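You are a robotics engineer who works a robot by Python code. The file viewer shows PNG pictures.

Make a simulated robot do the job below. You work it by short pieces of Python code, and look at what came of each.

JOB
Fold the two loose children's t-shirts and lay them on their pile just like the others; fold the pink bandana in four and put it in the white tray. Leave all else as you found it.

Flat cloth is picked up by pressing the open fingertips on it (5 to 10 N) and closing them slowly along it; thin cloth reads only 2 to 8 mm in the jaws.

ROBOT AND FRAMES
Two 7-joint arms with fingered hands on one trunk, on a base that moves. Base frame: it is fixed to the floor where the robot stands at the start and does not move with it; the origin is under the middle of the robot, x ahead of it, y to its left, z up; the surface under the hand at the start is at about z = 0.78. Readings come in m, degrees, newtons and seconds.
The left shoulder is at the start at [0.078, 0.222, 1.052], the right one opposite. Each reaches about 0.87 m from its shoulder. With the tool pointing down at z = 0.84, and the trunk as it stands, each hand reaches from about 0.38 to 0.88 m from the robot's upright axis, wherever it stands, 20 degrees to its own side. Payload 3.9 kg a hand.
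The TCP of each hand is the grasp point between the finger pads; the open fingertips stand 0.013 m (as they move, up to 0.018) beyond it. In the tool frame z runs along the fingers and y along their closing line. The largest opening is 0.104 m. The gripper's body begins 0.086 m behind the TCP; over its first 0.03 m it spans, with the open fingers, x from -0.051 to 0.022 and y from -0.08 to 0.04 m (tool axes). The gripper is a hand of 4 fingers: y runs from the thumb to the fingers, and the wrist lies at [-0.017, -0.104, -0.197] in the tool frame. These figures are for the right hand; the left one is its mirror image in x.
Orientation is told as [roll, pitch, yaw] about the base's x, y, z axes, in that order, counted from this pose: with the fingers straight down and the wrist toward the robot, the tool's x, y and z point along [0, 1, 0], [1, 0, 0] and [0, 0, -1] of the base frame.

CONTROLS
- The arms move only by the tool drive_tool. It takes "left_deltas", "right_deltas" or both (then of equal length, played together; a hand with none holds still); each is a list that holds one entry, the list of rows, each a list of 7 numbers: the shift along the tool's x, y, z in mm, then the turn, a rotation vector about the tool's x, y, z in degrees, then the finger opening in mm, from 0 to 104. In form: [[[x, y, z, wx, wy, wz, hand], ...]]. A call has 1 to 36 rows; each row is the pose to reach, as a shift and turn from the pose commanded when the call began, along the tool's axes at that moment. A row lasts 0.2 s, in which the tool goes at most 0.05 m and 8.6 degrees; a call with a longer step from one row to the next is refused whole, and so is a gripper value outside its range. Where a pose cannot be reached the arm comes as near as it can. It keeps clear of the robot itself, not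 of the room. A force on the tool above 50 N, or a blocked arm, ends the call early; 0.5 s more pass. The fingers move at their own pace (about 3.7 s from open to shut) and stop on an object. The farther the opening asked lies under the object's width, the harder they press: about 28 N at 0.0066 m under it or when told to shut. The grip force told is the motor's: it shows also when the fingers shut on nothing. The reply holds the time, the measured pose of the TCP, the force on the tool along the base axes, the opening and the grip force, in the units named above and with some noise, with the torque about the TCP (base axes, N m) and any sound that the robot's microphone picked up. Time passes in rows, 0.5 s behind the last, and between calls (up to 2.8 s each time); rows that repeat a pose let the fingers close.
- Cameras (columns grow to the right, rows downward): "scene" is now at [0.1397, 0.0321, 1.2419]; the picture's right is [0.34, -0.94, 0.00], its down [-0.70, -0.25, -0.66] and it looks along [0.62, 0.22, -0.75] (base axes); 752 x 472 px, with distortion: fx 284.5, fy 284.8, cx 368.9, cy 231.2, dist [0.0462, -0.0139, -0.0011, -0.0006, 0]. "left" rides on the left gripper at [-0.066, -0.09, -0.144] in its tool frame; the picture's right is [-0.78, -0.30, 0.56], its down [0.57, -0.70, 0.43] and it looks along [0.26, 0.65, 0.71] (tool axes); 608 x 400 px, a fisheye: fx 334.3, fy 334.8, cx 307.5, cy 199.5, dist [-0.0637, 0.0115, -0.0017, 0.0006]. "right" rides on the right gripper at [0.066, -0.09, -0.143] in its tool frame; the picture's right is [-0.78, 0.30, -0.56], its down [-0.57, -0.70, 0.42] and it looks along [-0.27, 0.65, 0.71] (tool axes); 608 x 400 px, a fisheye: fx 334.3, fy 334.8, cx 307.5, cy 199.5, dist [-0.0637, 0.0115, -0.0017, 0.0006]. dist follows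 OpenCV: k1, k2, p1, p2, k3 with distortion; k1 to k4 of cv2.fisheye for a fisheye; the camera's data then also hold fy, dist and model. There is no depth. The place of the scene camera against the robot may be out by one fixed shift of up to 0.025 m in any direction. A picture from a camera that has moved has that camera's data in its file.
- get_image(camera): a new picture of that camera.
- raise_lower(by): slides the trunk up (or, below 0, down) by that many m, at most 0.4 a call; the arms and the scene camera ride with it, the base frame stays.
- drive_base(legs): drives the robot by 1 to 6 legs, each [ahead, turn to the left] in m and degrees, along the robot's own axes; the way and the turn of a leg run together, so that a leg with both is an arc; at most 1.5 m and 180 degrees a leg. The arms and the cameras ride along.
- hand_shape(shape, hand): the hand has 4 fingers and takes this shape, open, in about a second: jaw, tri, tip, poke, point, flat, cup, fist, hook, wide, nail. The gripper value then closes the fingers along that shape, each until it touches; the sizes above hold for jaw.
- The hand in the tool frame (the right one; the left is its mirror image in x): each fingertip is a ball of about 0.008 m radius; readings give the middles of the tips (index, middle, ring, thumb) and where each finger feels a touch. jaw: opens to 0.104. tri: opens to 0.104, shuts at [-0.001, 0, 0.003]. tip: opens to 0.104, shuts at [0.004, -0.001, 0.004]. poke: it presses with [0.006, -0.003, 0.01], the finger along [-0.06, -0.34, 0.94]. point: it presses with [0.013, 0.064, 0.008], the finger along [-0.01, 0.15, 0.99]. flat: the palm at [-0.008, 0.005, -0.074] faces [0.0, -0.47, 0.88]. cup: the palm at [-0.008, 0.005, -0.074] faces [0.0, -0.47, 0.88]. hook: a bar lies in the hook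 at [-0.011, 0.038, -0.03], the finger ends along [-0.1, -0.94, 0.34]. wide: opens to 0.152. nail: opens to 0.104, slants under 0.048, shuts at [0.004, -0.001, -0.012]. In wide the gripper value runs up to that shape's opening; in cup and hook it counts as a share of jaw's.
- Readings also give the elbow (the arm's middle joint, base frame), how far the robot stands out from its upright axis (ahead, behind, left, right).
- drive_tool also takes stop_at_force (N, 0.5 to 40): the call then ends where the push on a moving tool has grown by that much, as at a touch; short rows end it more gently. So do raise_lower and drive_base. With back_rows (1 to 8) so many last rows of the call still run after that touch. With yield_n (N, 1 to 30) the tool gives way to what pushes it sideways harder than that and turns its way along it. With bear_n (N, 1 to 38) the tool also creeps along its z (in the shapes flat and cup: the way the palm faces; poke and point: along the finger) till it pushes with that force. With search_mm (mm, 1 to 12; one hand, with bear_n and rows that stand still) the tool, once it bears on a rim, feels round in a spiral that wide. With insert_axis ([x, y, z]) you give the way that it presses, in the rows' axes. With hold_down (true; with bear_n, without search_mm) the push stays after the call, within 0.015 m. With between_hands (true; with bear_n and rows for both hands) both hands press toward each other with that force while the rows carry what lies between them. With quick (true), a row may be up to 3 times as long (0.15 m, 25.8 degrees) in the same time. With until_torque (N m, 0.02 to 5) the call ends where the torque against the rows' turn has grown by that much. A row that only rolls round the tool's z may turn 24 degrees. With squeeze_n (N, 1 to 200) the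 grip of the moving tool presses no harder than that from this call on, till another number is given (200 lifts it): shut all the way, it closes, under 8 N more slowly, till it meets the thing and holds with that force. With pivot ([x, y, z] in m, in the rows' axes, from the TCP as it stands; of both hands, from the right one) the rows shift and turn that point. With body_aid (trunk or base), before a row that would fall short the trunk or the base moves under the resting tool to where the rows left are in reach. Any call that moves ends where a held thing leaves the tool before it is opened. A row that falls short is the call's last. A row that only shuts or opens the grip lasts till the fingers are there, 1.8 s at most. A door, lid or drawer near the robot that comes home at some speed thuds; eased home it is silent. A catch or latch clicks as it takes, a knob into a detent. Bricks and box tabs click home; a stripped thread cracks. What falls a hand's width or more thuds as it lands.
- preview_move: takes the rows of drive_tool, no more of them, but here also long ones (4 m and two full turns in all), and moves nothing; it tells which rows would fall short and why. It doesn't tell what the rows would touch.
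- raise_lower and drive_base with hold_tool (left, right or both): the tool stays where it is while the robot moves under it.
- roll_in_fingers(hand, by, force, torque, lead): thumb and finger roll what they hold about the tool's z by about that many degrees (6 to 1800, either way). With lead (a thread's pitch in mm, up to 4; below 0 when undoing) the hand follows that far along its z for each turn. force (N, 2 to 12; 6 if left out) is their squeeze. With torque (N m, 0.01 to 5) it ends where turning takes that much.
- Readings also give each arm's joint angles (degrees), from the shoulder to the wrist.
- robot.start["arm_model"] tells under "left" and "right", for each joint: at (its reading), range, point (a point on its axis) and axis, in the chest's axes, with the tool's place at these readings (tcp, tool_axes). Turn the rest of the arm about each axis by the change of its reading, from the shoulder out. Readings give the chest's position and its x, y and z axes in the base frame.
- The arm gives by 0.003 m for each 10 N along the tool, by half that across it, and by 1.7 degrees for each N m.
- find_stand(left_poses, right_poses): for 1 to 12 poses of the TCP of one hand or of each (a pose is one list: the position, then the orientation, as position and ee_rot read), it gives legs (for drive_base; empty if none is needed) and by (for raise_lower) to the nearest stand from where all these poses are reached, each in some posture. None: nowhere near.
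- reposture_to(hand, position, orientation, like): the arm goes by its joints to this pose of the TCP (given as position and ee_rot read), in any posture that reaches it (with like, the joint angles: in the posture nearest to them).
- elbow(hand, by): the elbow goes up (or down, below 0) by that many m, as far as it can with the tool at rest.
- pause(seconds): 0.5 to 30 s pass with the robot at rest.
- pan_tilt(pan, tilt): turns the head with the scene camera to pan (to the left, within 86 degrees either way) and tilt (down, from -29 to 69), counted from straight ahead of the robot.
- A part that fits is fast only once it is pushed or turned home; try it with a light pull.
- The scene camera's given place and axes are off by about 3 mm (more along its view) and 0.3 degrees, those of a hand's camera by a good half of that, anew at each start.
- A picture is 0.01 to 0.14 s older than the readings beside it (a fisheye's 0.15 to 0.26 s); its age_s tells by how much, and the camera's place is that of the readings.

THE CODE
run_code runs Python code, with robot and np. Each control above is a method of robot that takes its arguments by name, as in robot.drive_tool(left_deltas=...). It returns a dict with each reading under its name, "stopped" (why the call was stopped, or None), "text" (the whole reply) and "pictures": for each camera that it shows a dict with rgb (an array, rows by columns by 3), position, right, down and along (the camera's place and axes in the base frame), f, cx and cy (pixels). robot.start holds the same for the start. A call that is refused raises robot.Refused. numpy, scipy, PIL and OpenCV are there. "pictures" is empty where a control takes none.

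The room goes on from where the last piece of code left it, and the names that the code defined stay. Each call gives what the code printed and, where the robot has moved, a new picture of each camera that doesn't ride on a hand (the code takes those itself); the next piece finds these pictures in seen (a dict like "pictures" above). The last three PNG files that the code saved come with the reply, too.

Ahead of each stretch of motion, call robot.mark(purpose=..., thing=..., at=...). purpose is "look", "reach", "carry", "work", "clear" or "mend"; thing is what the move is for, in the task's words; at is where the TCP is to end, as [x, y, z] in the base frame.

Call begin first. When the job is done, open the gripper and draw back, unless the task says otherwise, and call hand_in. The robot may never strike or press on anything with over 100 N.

Request:
begin()

```text
The code runs in /workdir/runs/start0.
t: 0.0
left_position: [0.5004, 0.2852, 0.9837]
left_ee_rot: [-0.1, 0.4, 0.1]
left_contact_force: [0.0, 0.0, 0.0]
left_torque: [0.0, 0.0, 0.0]
left_grip_width: 0.1037
left_grip_force: 0.2
left_shape: jaw
left_fingertips: [[-0.0121, 0.059, 0.0031], [0.0107, 0.0607, 0.0041], [0.0349, 0.0602, 0.0001], [0.0004, -0.0595, 0.0012]]
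left_joint angles: [24.1, 67.0, 2.9, 134.2, 63.7, -99.3, 45.5]
left_elbow: [0.1809, 0.4811, 0.9672]
right_position: [0.5927, -0.0786, 0.9737]
right_ee_rot: [0.2, 0.0, -0.5]
right_contact_force: [0.0, 0.0, 0.0]
right_torque: [0.0, 0.0, 0.0]
right_grip_width: 0.1037
right_grip_force: 0.0
right_shape: jaw
right_fingertips: [[0.012, 0.0589, 0.0027], [-0.0115, 0.0603, 0.0045], [-0.0352, 0.0585, -0.0001], [0.0001, -0.0602, 0.0013]]
right_joint angles: [73.9, 53.8, -43.7, 96.9, -119.9, 90.8, -128.9]
right_elbow: [0.3309, -0.3822, 1.0651]
trunk travel left (down, up): [-0.503, 0.437]
robot x, y, heading: [0.0007, 0.0004, -0.1]
stands out: [0.67, 0.24, 0.56, 0.46]
chest position: [0.0, 0.0001, 1.0502]
chest axes: [[1.0, 0.0, -0.0002], [0.0, 1.0, -0.0001], [0.0002, 0.0001, 1.0]]
head pan, tilt: [19.7, 48.4]
at 0 s; pictures: scene
```

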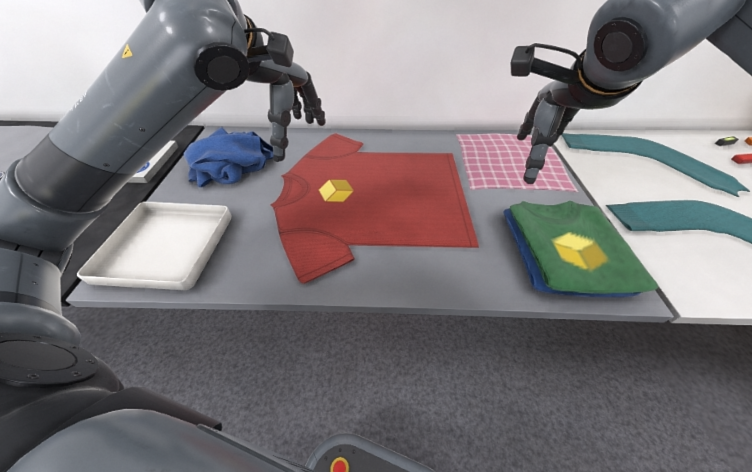

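```python
import cv2, pickle
from PIL import Image
print(robot.start.keys())
for k,v in robot.start.items():
    if k not in ('pictures','text'): print(k, v)
def save(p,name,s=2,crop=None):
    im=p['rgb']
    if crop: im=im[crop[1]:crop[3],crop[0]:crop[2]]
    Image.fromarray(np.ascontiguousarray(im)).resize((int(im.shape[1]*s),int(im.shape[0]*s)),Image.LANCZOS).save(name)
P0={}
for c in ['scene','left','right']:
    r=robot.get_image(camera=c)
    p=r['pictures'][c]; P0[c]=p
    print({k:v for k,v in p.items() if k!='rgb'})
    save(p,c+'.png',2.4)
```

```text
dict_keys(['stopped', 'text', 't', 'left_position', 'left_ee_rot', 'left_contact_force', 'left_torque', 'left_grip_width', 'left_grip_force', 'left_shape', 'left_fingertips', 'left_joint angles', 'left_elbow', 'right_position', 'right_ee_rot', 'right_contact_force', 'right_torque', 'right_grip_width', 'right_grip_force', 'right_shape', 'right_fingertips', 'right_joint angles', 'right_elbow', 'trunk travel left (down, up)', 'robot x, y, heading', 'stands out', 'chest position', 'chest axes', 'head pan, tilt', 'pictures', 'arm_model'])
stopped None
t 0.0
left_position [0.5004, 0.2852, 0.9837]
left_ee_rot [-0.1, 0.4, 0.1]
left_contact_force [0.0, 0.0, 0.0]
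left_torque [0.0, 0.0, 0.0]
left_grip_width 0.1037
left_grip_force 0.2
left_shape jaw
left_fingertips [[-0.0121, 0.059, 0.0031], [0.0107, 0.0607, 0.0041], [0.0349, 0.0602, 0.0001], [0.0004, -0.0595, 0.0012]]
left_joint angles [24.1, 67.0, 2.9, 134.2, 63.7, -99.3, 45.5]
left_elbow [0.1809, 0.4811, 0.9672]
right_position [0.5927, -0.0786, 0.9737]
right_ee_rot [0.2, 0.0, -0.5]
right_contact_force [0.0, 0.0, 0.0]
right_torque [0.0, 0.0, 0.0]
right_grip_width 0.1037
right_grip_force 0.0
right_shape jaw
right_fingertips [[0.012, 0.0589, 0.0027], [-0.0115, 0.0603, 0.0045], [-0.0352, 0.0585, -0.0001], [0.0001, -0.0602, 0.0013]]
right_joint angles [73.9, 53.8, -43.7, 96.9, -119.9, 90.8, -128.9]
right_elbow [0.3309, -0.3822, 1.0651]
trunk travel left (down, up) [-0.503, 0.437]
robot x, y, heading [0.0007, 0.0004, -0.1]
stands out [0.67, 0.24, 0.56, 0.46]
chest position [0.0, 0.0001, 1.0502]
chest axes [[1.0, 0.0, -0.0002], [0.0, 1.0, -0.0001], [0.0002, 0.0001, 1.0]]
head pan, tilt [19.7, 48.4]
arm_model {'left': {'at': [24.07, 67.03, 2.86, 134.2, 63.71, -99.32, 45.47], 'range': [[-66.0, 170.0], [-23.0, 147.0], [-147.0, 147.0], [2.0, 144.0], [-164.0, 164.0], [-115.0, 115.0], [-172.0, 172.0]], 'point': [[0.0698, 0.1535, 0.0001], [0.0782, 0.2225, 0.0018], [0.101, 0.3009, -0.0274], [0.181, 0.4809, -0.0827], [0.2553, 0.4216, -0.0215], [0.3969, 0.3021, 0.1308], [0.4297, 0.3021, 0.0866]], 'axis': [[0.0001, -0.9553, -0.2956], [0.913, -0.1205, 0.3897], [-0.2631, -0.9041, 0.3366], [0.3569, -0.4154, -0.8367], [-0.4592, 0.702, -0.5444], [-0.5713, -0.7026, -0.4243], [-0.597, 0.0009, 0.8023]], 'slides': [False, False, False, False, False, False, False], 'tcp': [0.5001, 0.2851, -0.0664], 'tool_axes': [[-0.001, 1.0, -0.0019], [1.0, 0.0009, -0.0061], [-0.0061, -0.0019, -1.0]]}, 'right': {'at': [73.87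, 53.77, -43.7, 96.92, -119.85, 90.81, -128.86], 'range': [[-66.0, 170.0], [-23.0, 147.0], [-147.0, 147.0], [2.0, 144.0], [-164.0, 164.0], [-115.0, 115.0], [-172.0, 172.0]], 'point': [[0.0698, -0.1536, 0.0001], [0.0895, -0.2187, 0.0142], [0.1565, -0.2739, 0.011], [0.3304, -0.3816, 0.0152], [0.4097, -0.3135, 0.0583], [0.4875, -0.0954, 0.1204], [0.5206, -0.0955, 0.0765]], 'axis': [[-0.0001, -0.9554, 0.2955], [-0.2777, -0.2838, -0.9178], [0.7713, -0.6353, -0.0369], [-0.2221, -0.3231, 0.9199], [0.4991, 0.7729, 0.392], [-0.6159, 0.6345, -0.4669], [0.6025, -0.0026, -0.7981]], 'slides': [False, False, False, False, False, False, False], 'tcp': [0.5922, -0.0788, -0.0761], 'tool_axes': [[0.0088, 1.0, 0.0035], [1.0, -0.0088, 0.0008], [0.0008, 0.0034, -1.0]]}}
{'position': array([0.1397, 0.0321, 1.2419]), 'right': array([ 0.3369, -0.9415,  0.    ]), 'down': array([-0.7043, -0.252 , -0.6637]), 'along': array([ 0.6249,  0.2236, -0.748 ]), 'f': 284.5, 'cx': 368.9, 'cy': 231.2, 'fy': 284.8, 'dist': array([ 0.0462, -0.0139, -0.0011, -0.0006,  0.    ]), 'model': 'radial', 'age_s': 0.046}
{'position': array([0.4119, 0.2193, 1.1285]), 'right': array([-0.2986, -0.7775, -0.5535]), 'down': array([-0.7056,  0.5704, -0.4206]), 'along': array([ 0.6428,  0.2649, -0.7189]), 'f': 334.3, 'cx': 307.5, 'cy': 199.5, 'fy': 334.8, 'dist': array([-0.0637,  0.0115, -0.0017,  0.0006]), 'model': 'fisheye', 'age_s': 0.22}
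{'position': array([ 0.5028, -0.0108,  1.1176]), 'right': array([ 0.2903, -0.7799,  0.5546]), 'down': array([-0.7057, -0.5658, -0.4264]), 'along': array([ 0.6463, -0.2676, -0.7146]), 'f': 334.3, 'cx': 307.5, 'cy': 199.5, 'fy': 334.8, 'dist': array([-0.0637,  0.0115, -0.0017,  0.0006]), 'model': 'fisheye', 'age_s': 0.218}
at 0 s; pictures: scene.png, left.png, right.png
```

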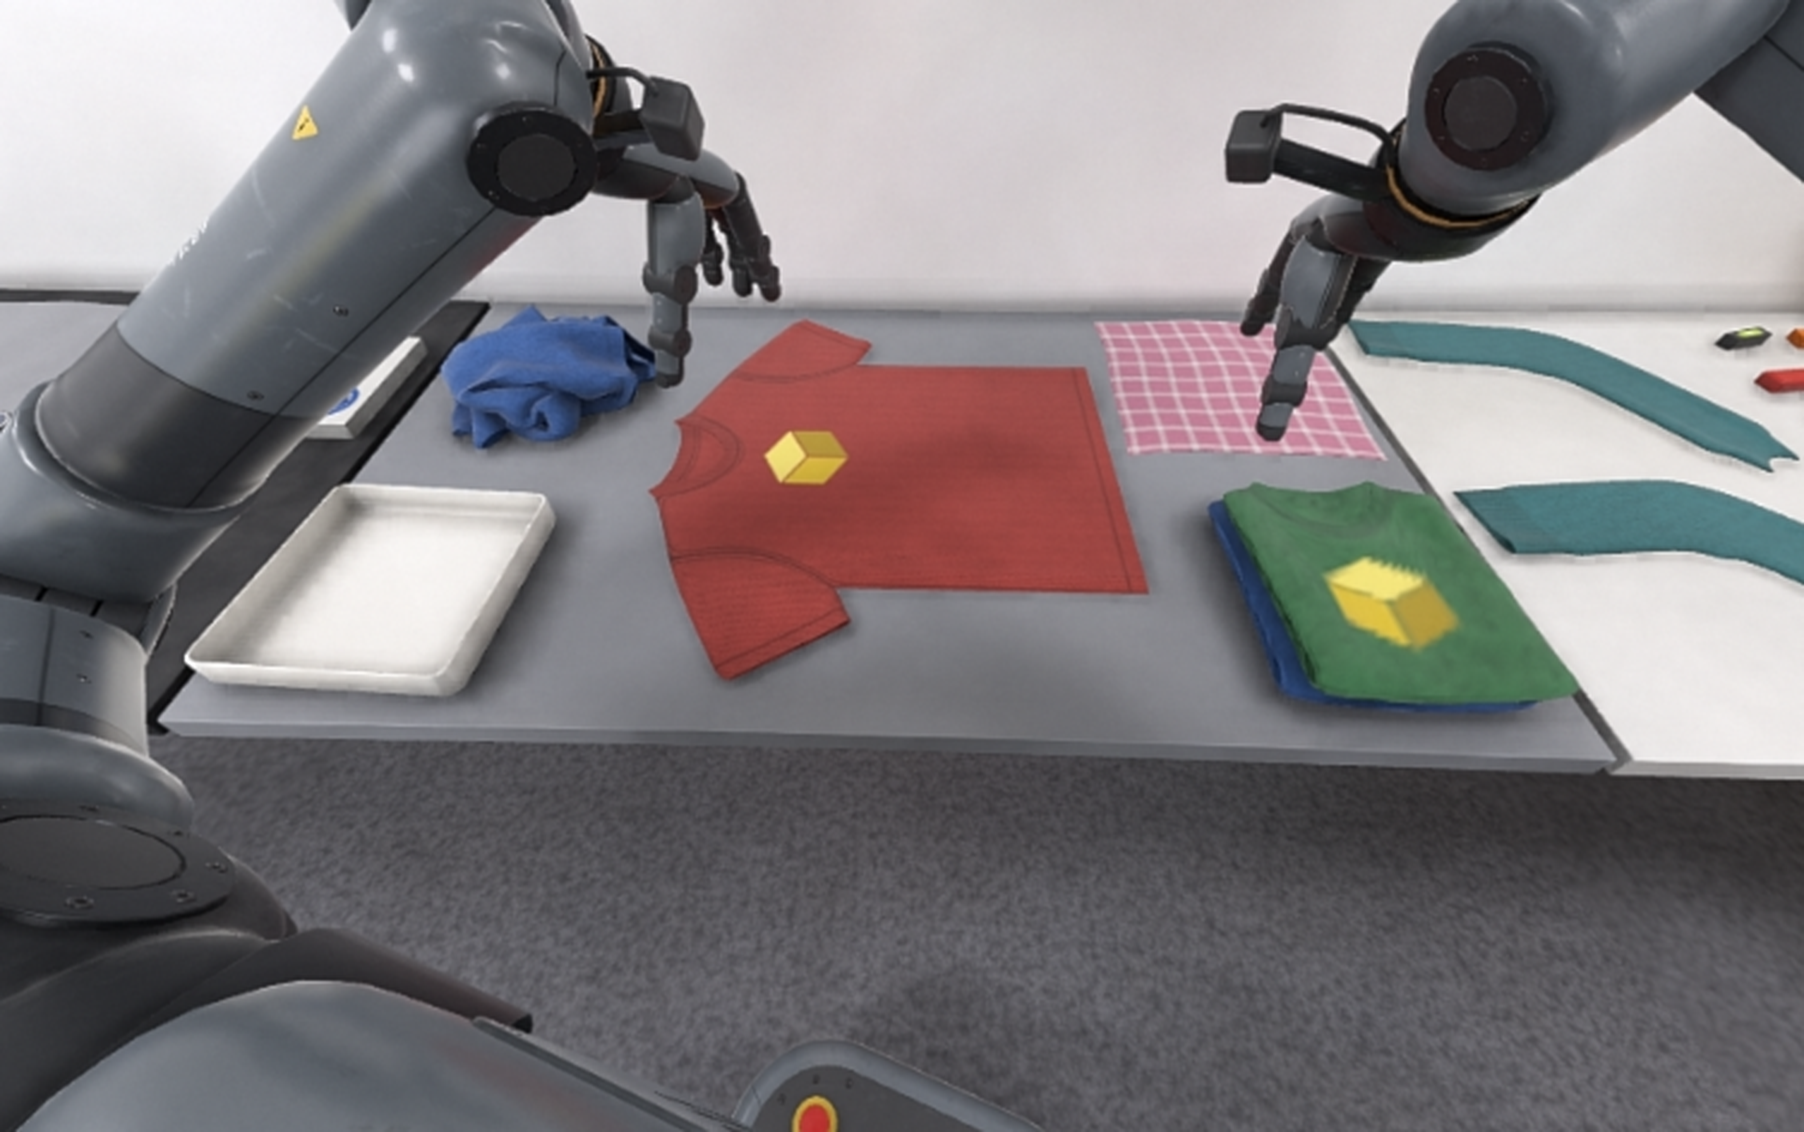

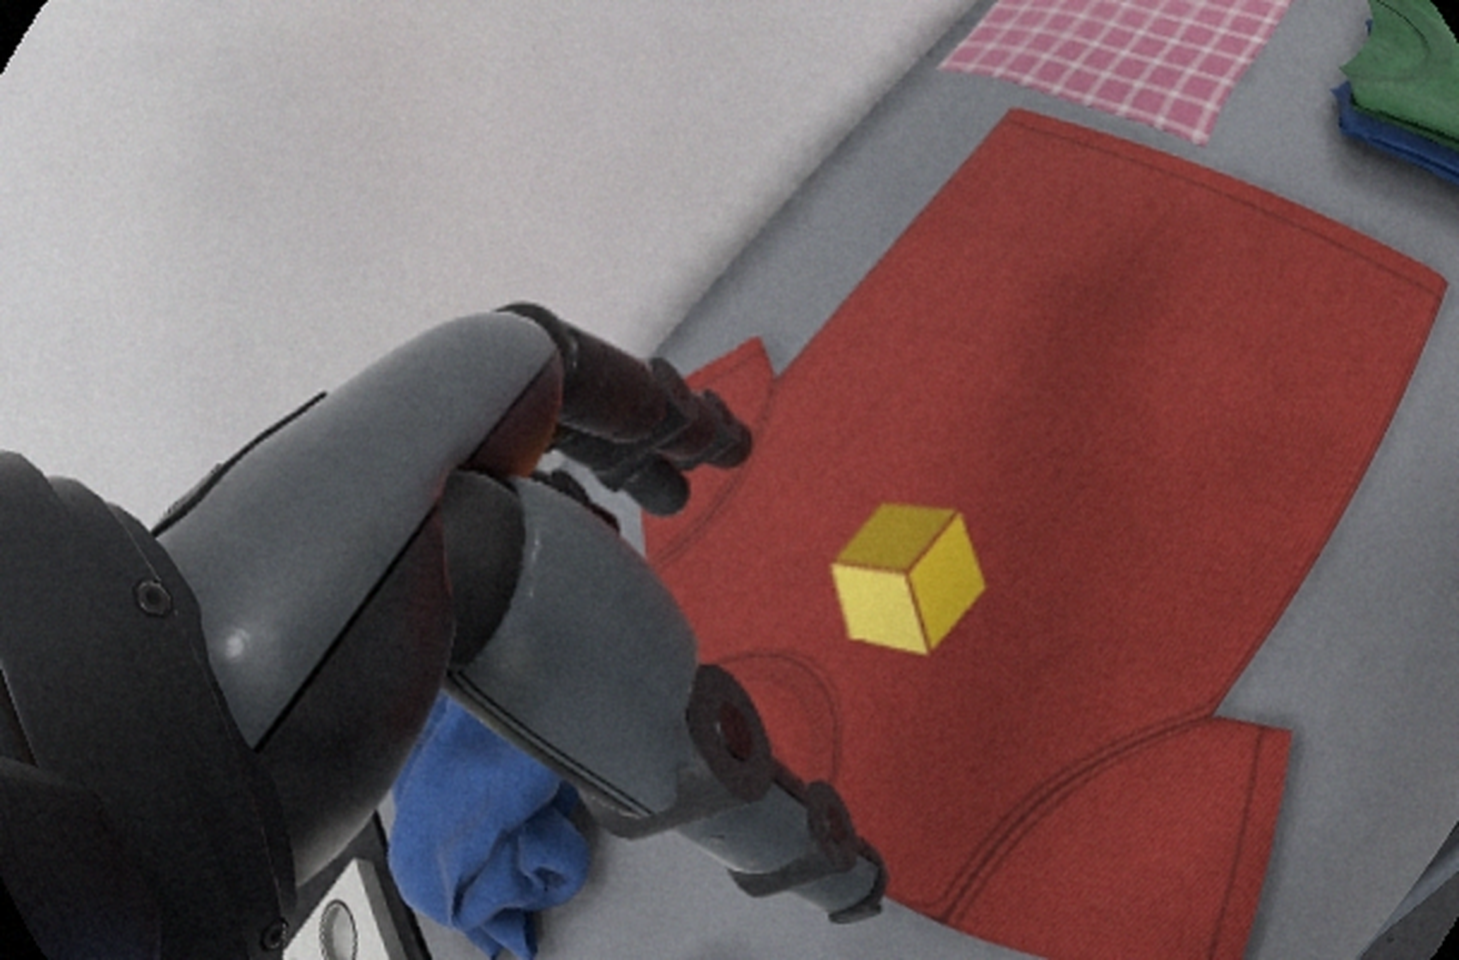

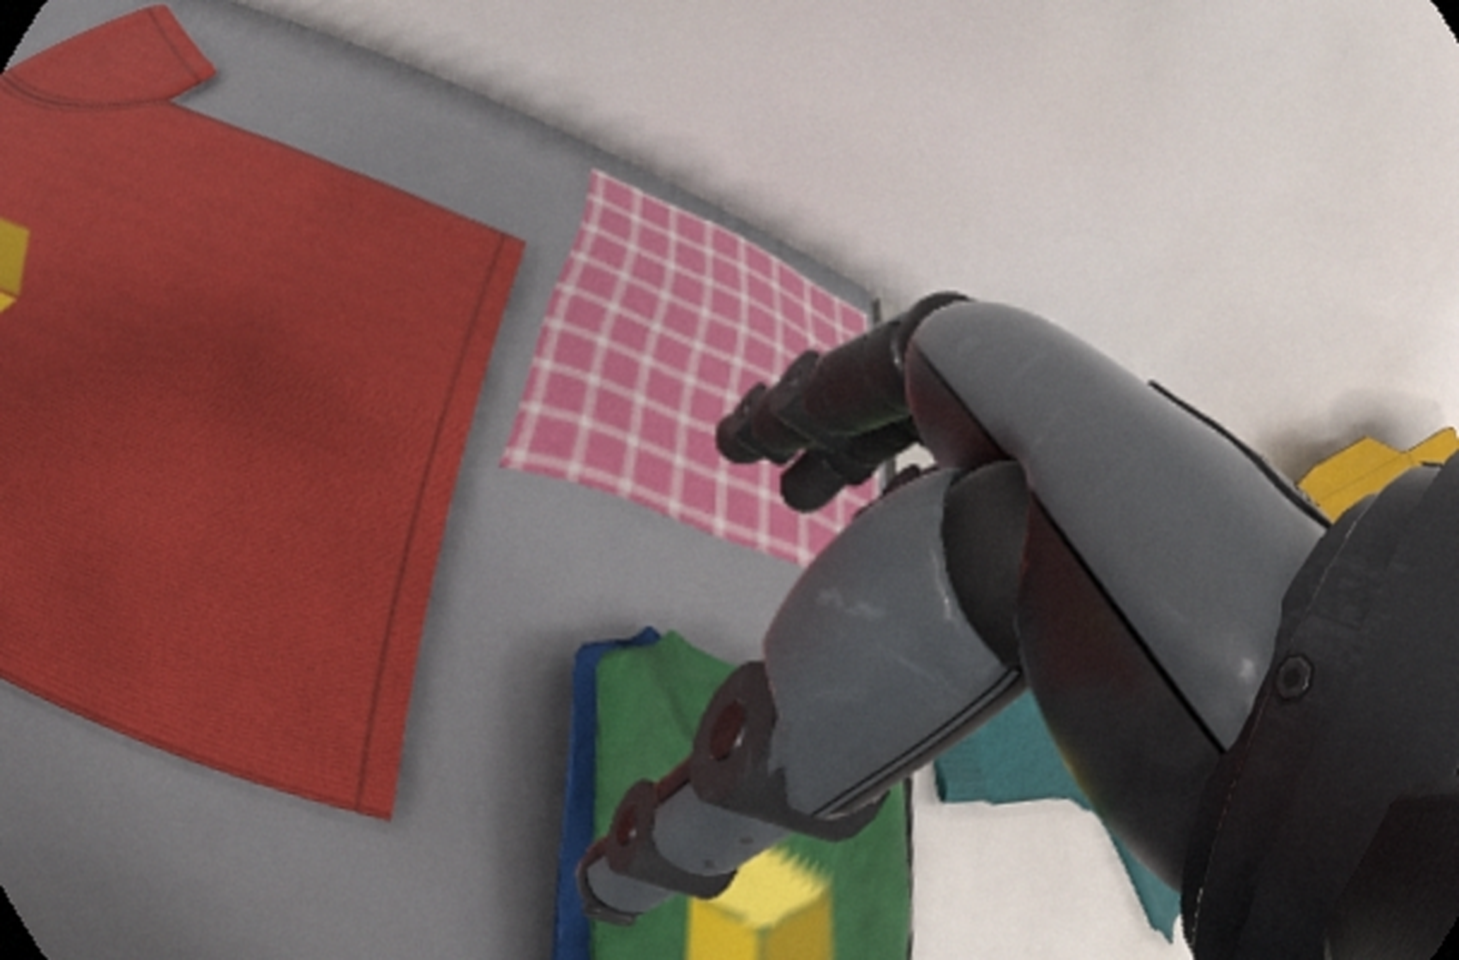

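```python
def Rc(p): return np.array([p['right'],p['down'],p['along']])
def Kc(p): return np.array([[p['f'],0,p['cx']],[0,p['fy'],p['cy']],[0,0,1.]])
def proj(p,X):
    X=np.asarray(X,float); sh=X.shape[:-1]
    c=(X.reshape(-1,3)-p['position'])@Rc(p).T
    d=p['dist']
    if p['model']=='fisheye':
        r=np.hypot(c[:,0],c[:,1]); th=np.arctan2(r,c[:,2])
        td=th*(1+d[0]*th**2+d[1]*th**4+d[2]*th**6+d[3]*th**8)
        x=c[:,0]/np.maximum(r,1e-9)*td; y=c[:,1]/np.maximum(r,1e-9)*td
        bad=th>1.3
    else:
        z=np.maximum(c[:,2],1e-6); a=c[:,0]/z; b=c[:,1]/z; r2=a*a+b*b
        k=1+d[0]*r2+d[1]*r2**2+d[4]*r2**3
        x=a*k+2*d[2]*a*b+d[3]*(r2+2*a*a); y=b*k+d[2]*(r2+2*b*b)+2*d[3]*a*b
        bad=(c[:,2]<=0)|(r2>3.2)
    uv=np.stack([x*p['f']+p['cx'],y*p['fy']+p['cy']],1); uv[bad]=-100
    return uv.reshape(sh+(2,))
def ray(p,u,v):
    pt=np.array([[[u,v]]],float)
    if p['model']=='fisheye': n=cv2.fisheye.undistortPoints(pt,Kc(p),np.array(p['dist'],float))[0,0]
    else: n=cv2.undistortPointsIter(pt,Kc(p),np.array(p['dist'],float),None,None,(3,50,1e-9))[0,0] if hasattr(cv2,'undistortPointsIter') else cv2.undistortPoints(pt,Kc(p),np.array(p['dist'],float))[0,0]
    d=Rc(p).T@np.array([n[0],n[1],1]); return d/np.linalg.norm(d)
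def onz(p,u,v,z):
    d=ray(p,u,v); return p['position']+d*(z-p['position'][2])/d[2]
def tri(obs):
    A=np.zeros((3,3)); b=np.zeros(3)
    for p,u,v in obs:
        d=ray(p,u,v); M=np.eye(3)-np.outer(d,d); A+=M; b+=M@p['position']
    X=np.linalg.solve(A,b)
    return X,[round(float(np.linalg.norm(np.cross(X-p['position'],ray(p,u,v)))),4) for p,u,v in obs]
def o(c,u,v,s=2.4): return (P0[c],(u+.5)/s-.5,(v+.5)/s-.5)
for n,obs in dict(hemfar=[o('scene',1086,368),o('left',1012,109),o('right',525,242)],hemnear=[o('scene',1148,593),o('left',1447,283),o('right',392,820)],
   bandNL=[o('scene',1129,454),o('left',1207,145),o('right',500,466)],bandFL=[o('scene',1095,323),o('left',938,68),o('right',593,169)],
   sleeve=[o('scene',871,344),o('left',760,337),o('right',217,72)],pit=[o('scene',836,587),o('left',1214,713)]).items():
    print(n,tri(obs))
# table edge
for u,v in [(160,722),(1612,760),(490,305),(1340,312)]:
    print(onz(*o('scene',u,v),0.78))
```

```text
hemfar (array([0.8531233 , 0.04892249, 0.78961538]), [0.0087, 0.0084, 0.0007])
hemnear (array([ 0.54318789, -0.05066105,  0.79131383]), [0.0059, 0.0061, 0.0017])
bandNL (array([ 0.71438828, -0.01558194,  0.7924619 ]), [0.0072, 0.007, 0.0018])
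bandFL (array([0.95814817, 0.05286149, 0.78604782]), [0.0096, 0.009, 0.0014])
sleeve (array([0.81283994, 0.29182531, 0.79386447]), [0.0081, 0.0091, 0.0031])
pit (array([0.45886683, 0.19279079, 0.80193715]), [0.0025, 0.0025])
[0.19707806 0.60929949 0.78      ]
[ 0.51625467 -0.37015817  0.78      ]
[0.76160405 0.80197937 0.78      ]
[ 1.11378722 -0.23777141  0.78      ]
at 0 s; pictures: none, as the robot has not moved
```

```python
from scipy.optimize import least_squares
from scipy.spatial.transform import Rotation as Rot
OB=dict(hemfar=[('scene',1086,368),('left',1012,109),('right',525,242)],hemnear=[('scene',1148,593),('left',1447,283),('right',392,820)],
   bandNL=[('scene',1129,454),('left',1207,145),('right',500,466)],bandFL=[('scene',1095,323),('left',938,68),('right',593,169)],
   sleeve=[('scene',871,344),('left',760,337),('right',217,72)],pit=[('scene',836,587),('left',1214,713)],pitfar=[('scene',857,364),('left',776,377),('right',171,101)],
   sl2=[('scene',850,622),('left',1293,732)],sl3=[('scene',806,320),('right',162,4)],
   c1=[('scene',765,458),('left',832,567)] )
del OB['c1']
names=list(OB)
def adj(p,dx,dr):
    q=dict(p); q['position']=p['position']+dx; R=Rot.from_rotvec(dr).as_matrix()
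    for k in ['right','down','along']: q[k]=R@p[k]
    return q
def res(x):
    cams={c:adj(P0[c],x[6*i:6*i+3],x[6*i+3:6*i+6]) for i,c in enumerate(['scene','left','right'])}
    z=x[18]; r=[]
    for j,n in enumerate(names):
        X=np.r_[x[19+2*j:21+2*j],z]
        for c,u,v in OB[n]:
            _,uu,vv=o(c,u,v); r+=list((proj(cams[c],X)-[uu,vv])/0.6)
    r+=list(x[0:3]/0.015)+list(x[3:6]/0.005)+list(x[6:9]/0.003)+list(x[9:12]/0.005)+list(x[12:15]/0.003)+list(x[15:18]/0.005)
    return np.array(r)
x0=np.r_[np.zeros(18),0.78,np.concatenate([onz(*o(*OB[n][0]),0.78)[:2] for n in names])]
s=least_squares(res,x0); np.set_printoptions(precision=4,suppress=True)
print(s.x[:18].reshape(3,6),s.x[18],s.cost); print(dict(zip(names,s.x[19:].reshape(-1,2))))
SDX=s.x[:3].copy(); SDR=s.x[3:6].copy()
def fix(p): return adj(p,SDX,SDR) if p['model']!='fisheye' else p
def ortho(p,name,z=0.783,xr=(0.1,1.2),yr=(-0.6,0.9),ppm=1000,grid=0.1,pts=None):
    H=int((xr[1]-xr[0])*ppm); W=int((yr[1]-yr[0])*ppm)
    xs=xr[1]-(np.arange(H)+.5)/ppm; ys=yr[1]-(np.arange(W)+.5)/ppm
    X=np.stack([np.repeat(xs[:,None],W,1),np.repeat(ys[None],H,0),np.full((H,W),z)],-1)
    uv=proj(p,X).astype(np.float32)
    im=cv2.remap(np.ascontiguousarray(p['rgb']),uv[...,0],uv[...,1],cv2.INTER_CUBIC)
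    if name:
        im=im.copy()
        for x in np.arange(np.ceil(xr[0]/grid)*grid,xr[1],grid):
            r=int((xr[1]-x)*ppm); im[r:r+1,::3]=(255,255,0); cv2.putText(im,'%.2f'%x,(2,r-2),0,0.45,(255,255,0),1)
        for y in np.arange(np.ceil(yr[0]/grid)*grid,yr[1],grid):
            c=int((yr[1]-y)*ppm); im[::3,c:c+1]=(255,255,0); cv2.putText(im,'%.2f'%y,(c+2,12),0,0.45,(255,255,0),1)
        Image.fromarray(im).save(name)
    return im
ortho(fix(P0['scene']),'o.png',z=s.x[18])
save(P0['scene'],'pile.png',7,(490,185,670,310))
save(P0['scene'],'blue.png',9,(165,115,295,200))
```

```text
[[-0.0032 -0.0018 -0.0117  0.0009  0.0015  0.002 ]
 [-0.0004 -0.0003  0.003   0.0016 -0.0043 -0.0042]
 [ 0.0005  0.0004 -0.0025 -0.0042  0.0024  0.0019]] 0.7829725672130451 9.12468669616604
{'hemfar': array([0.8552, 0.048 ]), 'hemnear': array([ 0.5429, -0.0536]), 'bandNL': array([ 0.7176, -0.0181]), 'bandFL': array([0.9557, 0.0519]), 'sleeve': array([0.8194, 0.2941]), 'pit': array([0.4614, 0.1931]), 'pitfar': array([0.7782, 0.2961]), 'sl2': array([0.432 , 0.1677]), 'sl3': array([0.8425, 0.3936])}
at 0 s; pictures: o.png, pile.png, blue.png
```

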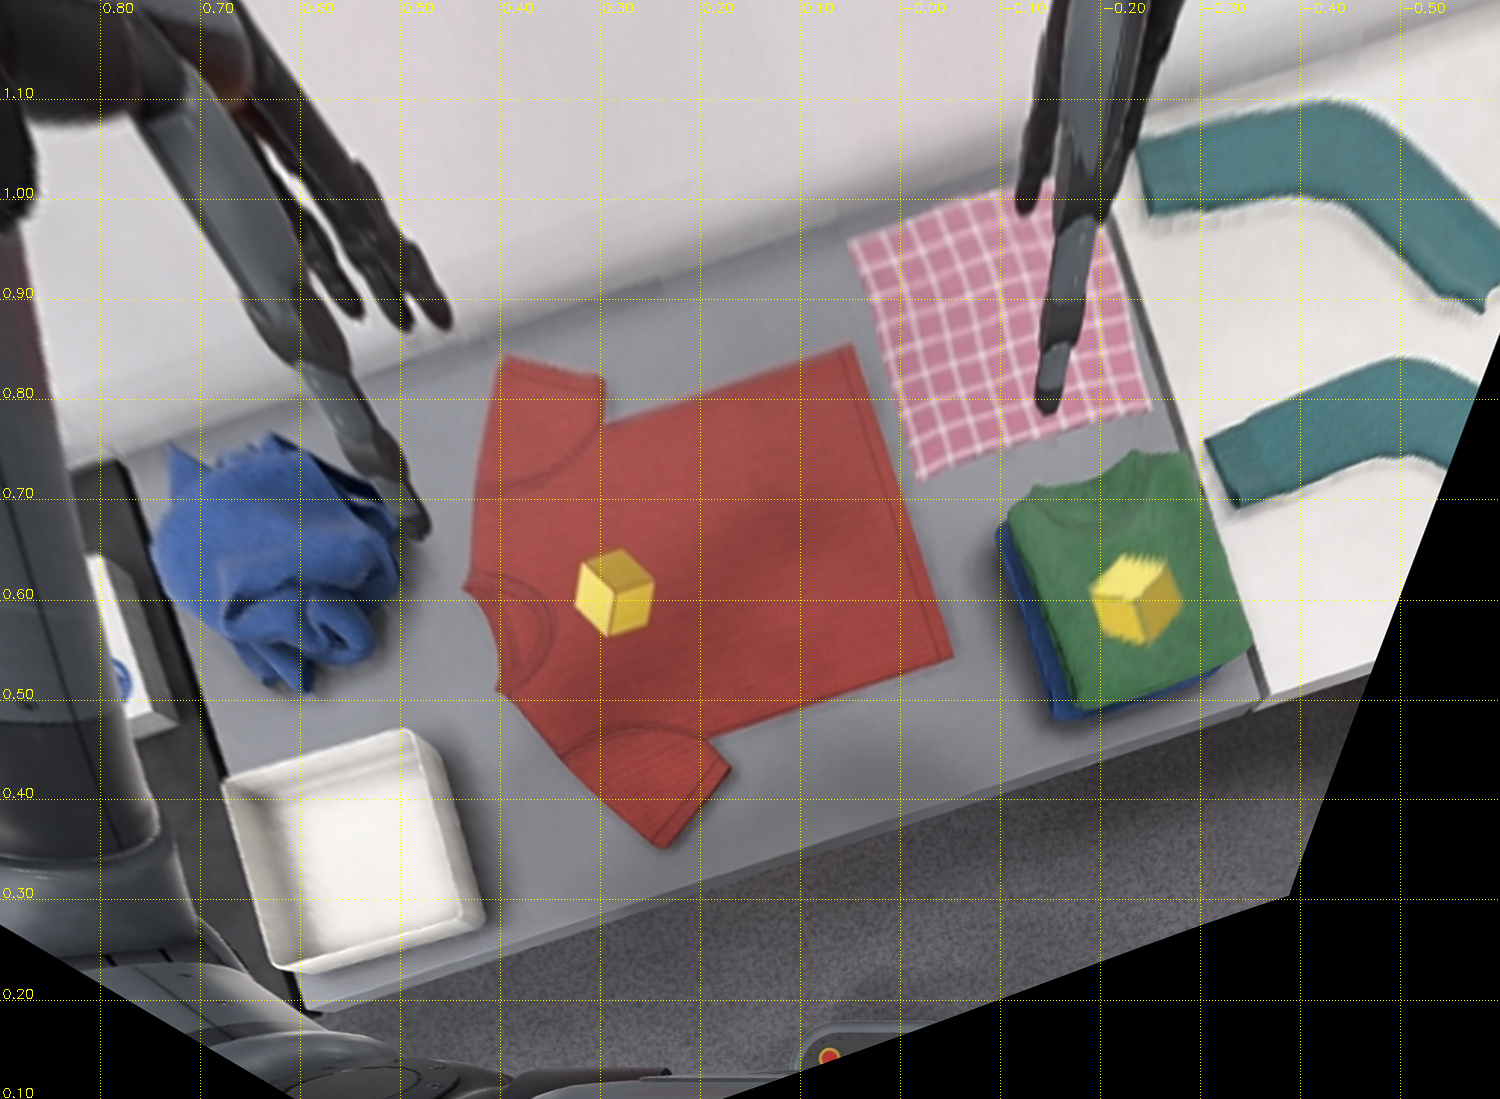

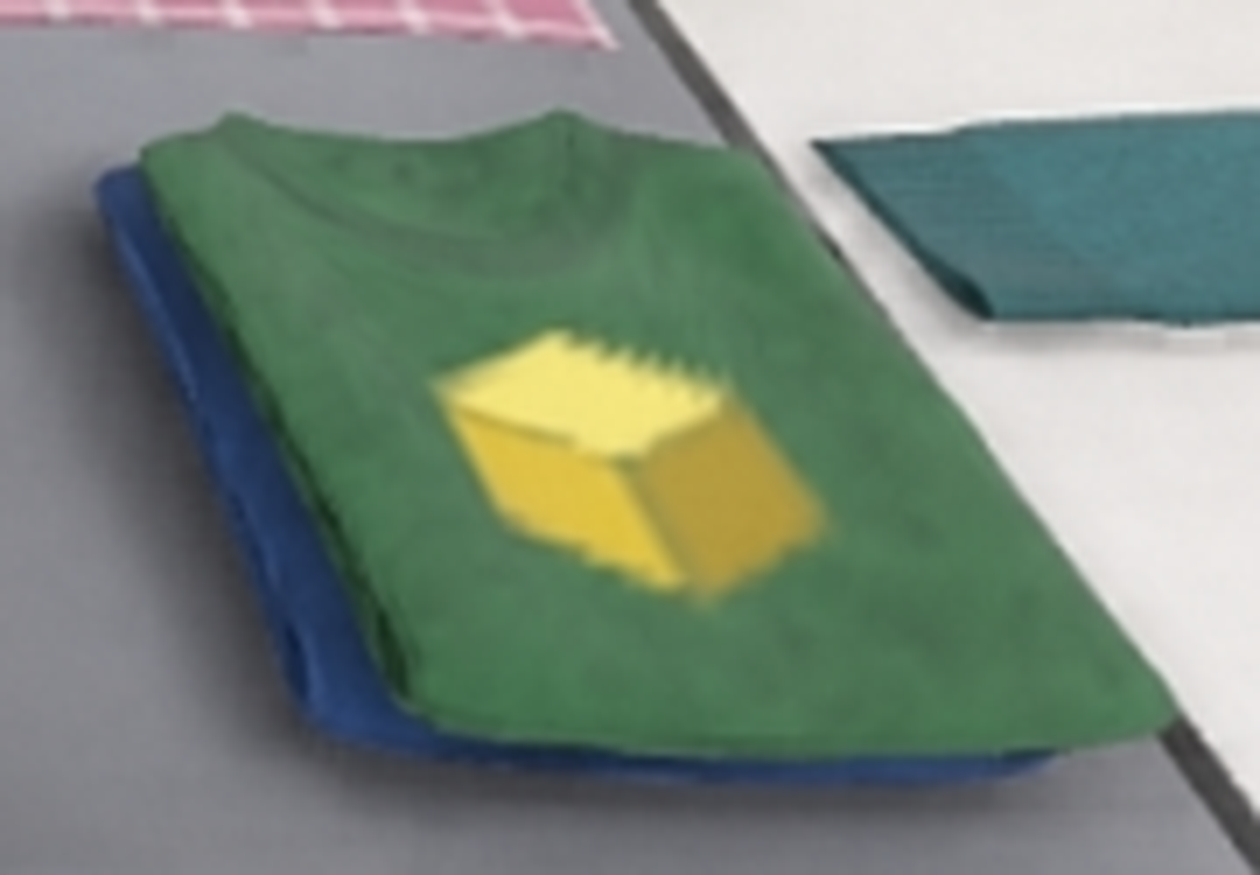

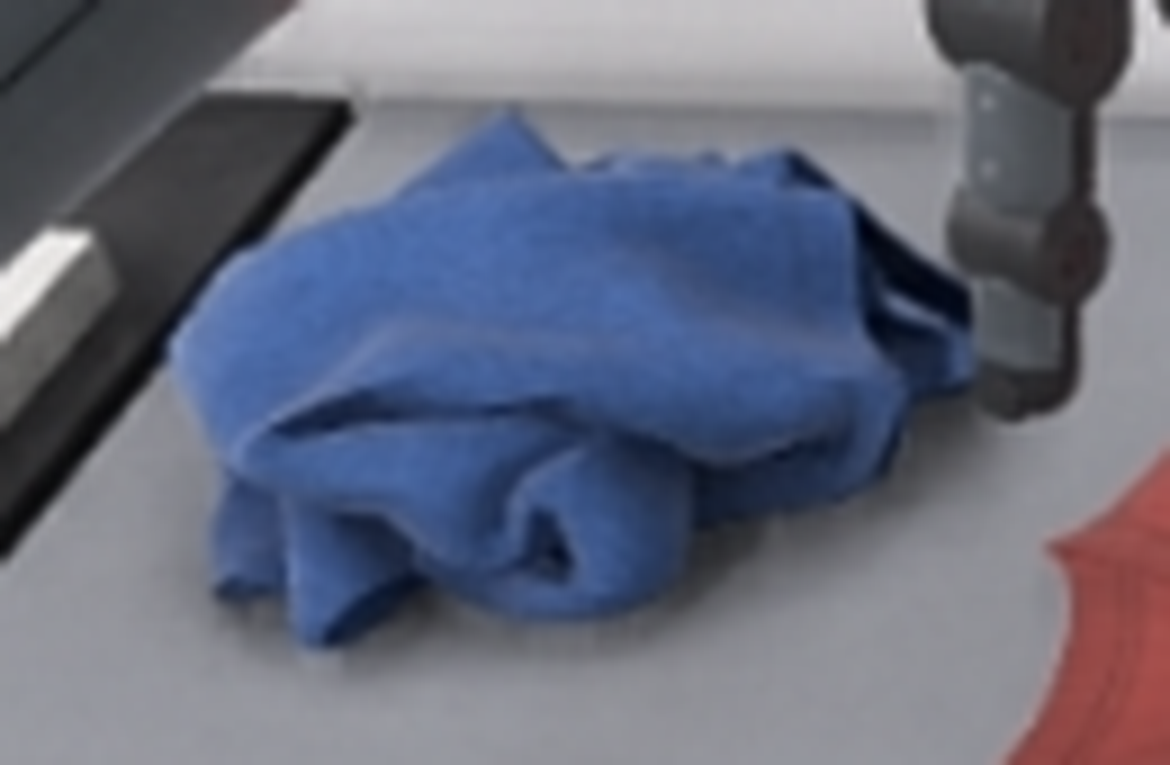

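```python
import os
print(os.cpu_count())
S0=fix(P0['scene'])
e1=onz(S0,*o('scene',160,722)[1:],0.78); e2=onz(S0,*o('scene',1612,760)[1:],0.78)
TH=np.degrees(np.arctan2(e2[0]-e1[0],e1[1]-e2[1])); print(TH,e1,e2)
TH=17.8
RT=Rot.from_euler('z',TH,degrees=True).as_matrix()
def T2B(p): return np.asarray(p,float)@RT.T
def B2T(p): return np.asarray(p,float)@RT
def ortho(p,name,z=0.783,xr=(0.3,1.02),yr=(-0.6,0.6),ppm=1250,grid=0.05,pts=None):
    H=int((xr[1]-xr[0])*ppm); W=int((yr[1]-yr[0])*ppm)
    xs=xr[1]-(np.arange(H)+.5)/ppm; ys=yr[1]-(np.arange(W)+.5)/ppm
    X=T2B(np.stack([np.repeat(xs[:,None],W,1),np.repeat(ys[None],H,0),np.full((H,W),z)],-1))
    uv=proj(p,X).astype(np.float32)
    im=cv2.remap(np.ascontiguousarray(p['rgb']),uv[...,0],uv[...,1],cv2.INTER_CUBIC)
    if name:
        im=im.copy()
        for x in np.arange(np.ceil(xr[0]/grid)*grid,xr[1],grid):
            r=int((xr[1]-x)*ppm); im[r:r+1,::6]=(255,255,0); cv2.putText(im,'%.2f'%x,(2,r-2),0,0.45,(255,255,0),1)
        for y in np.arange(np.ceil(yr[0]/grid)*grid,yr[1],grid):
            c=int((yr[1]-y)*ppm); im[::6,c:c+1]=(255,255,0); cv2.putText(im,'%.2f'%y,(c+2,12),0,0.45,(255,255,0),1)
        for q in (pts or []):
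            cv2.circle(im,(int((yr[1]-q[1])*ppm),int((xr[1]-q[0])*ppm)),5,(0,255,255),1)
        Image.fromarray(im).save(name)
    return im
ortho(S0,'o.png')
# pile height from scene + right camera
sp=lambda u,v:(S0,490+(u+.5)/7-.5,185+(v+.5)/7-.5)
for n,obs in dict(collarL=[sp(232,113),o('right',672,631),o('left',1339,72)],cubeL=[sp(435,388),o('right',690,897)],cubeC=[sp(625,460),o('right',757,928)],blueC=[sp(97,185),o('right',577,650)]).items():
    X,e=tri(obs); print(n,B2T(X),e)
ortho(S0,'o2.png',z=0.81,xr=(0.33,0.7),yr=(-0.55,-0.2),ppm=2500)
```

```text
2
18.124193473686464 [0.1907 0.5938 0.78  ] [ 0.5029 -0.3599  0.78  ]
collarL [ 0.6124 -0.3286  0.804 ] [0.0026, 0.0005, 0.0029]
cubeL [ 0.4862 -0.3332  0.8263] [0.0006, 0.0006]
cubeC [ 0.4732 -0.3782  0.8143] [0.0016, 0.0016]
blueC [ 0.595  -0.2879  0.7921] [0.0007, 0.0007]
at 0 s; pictures: o.png, o2.png
```

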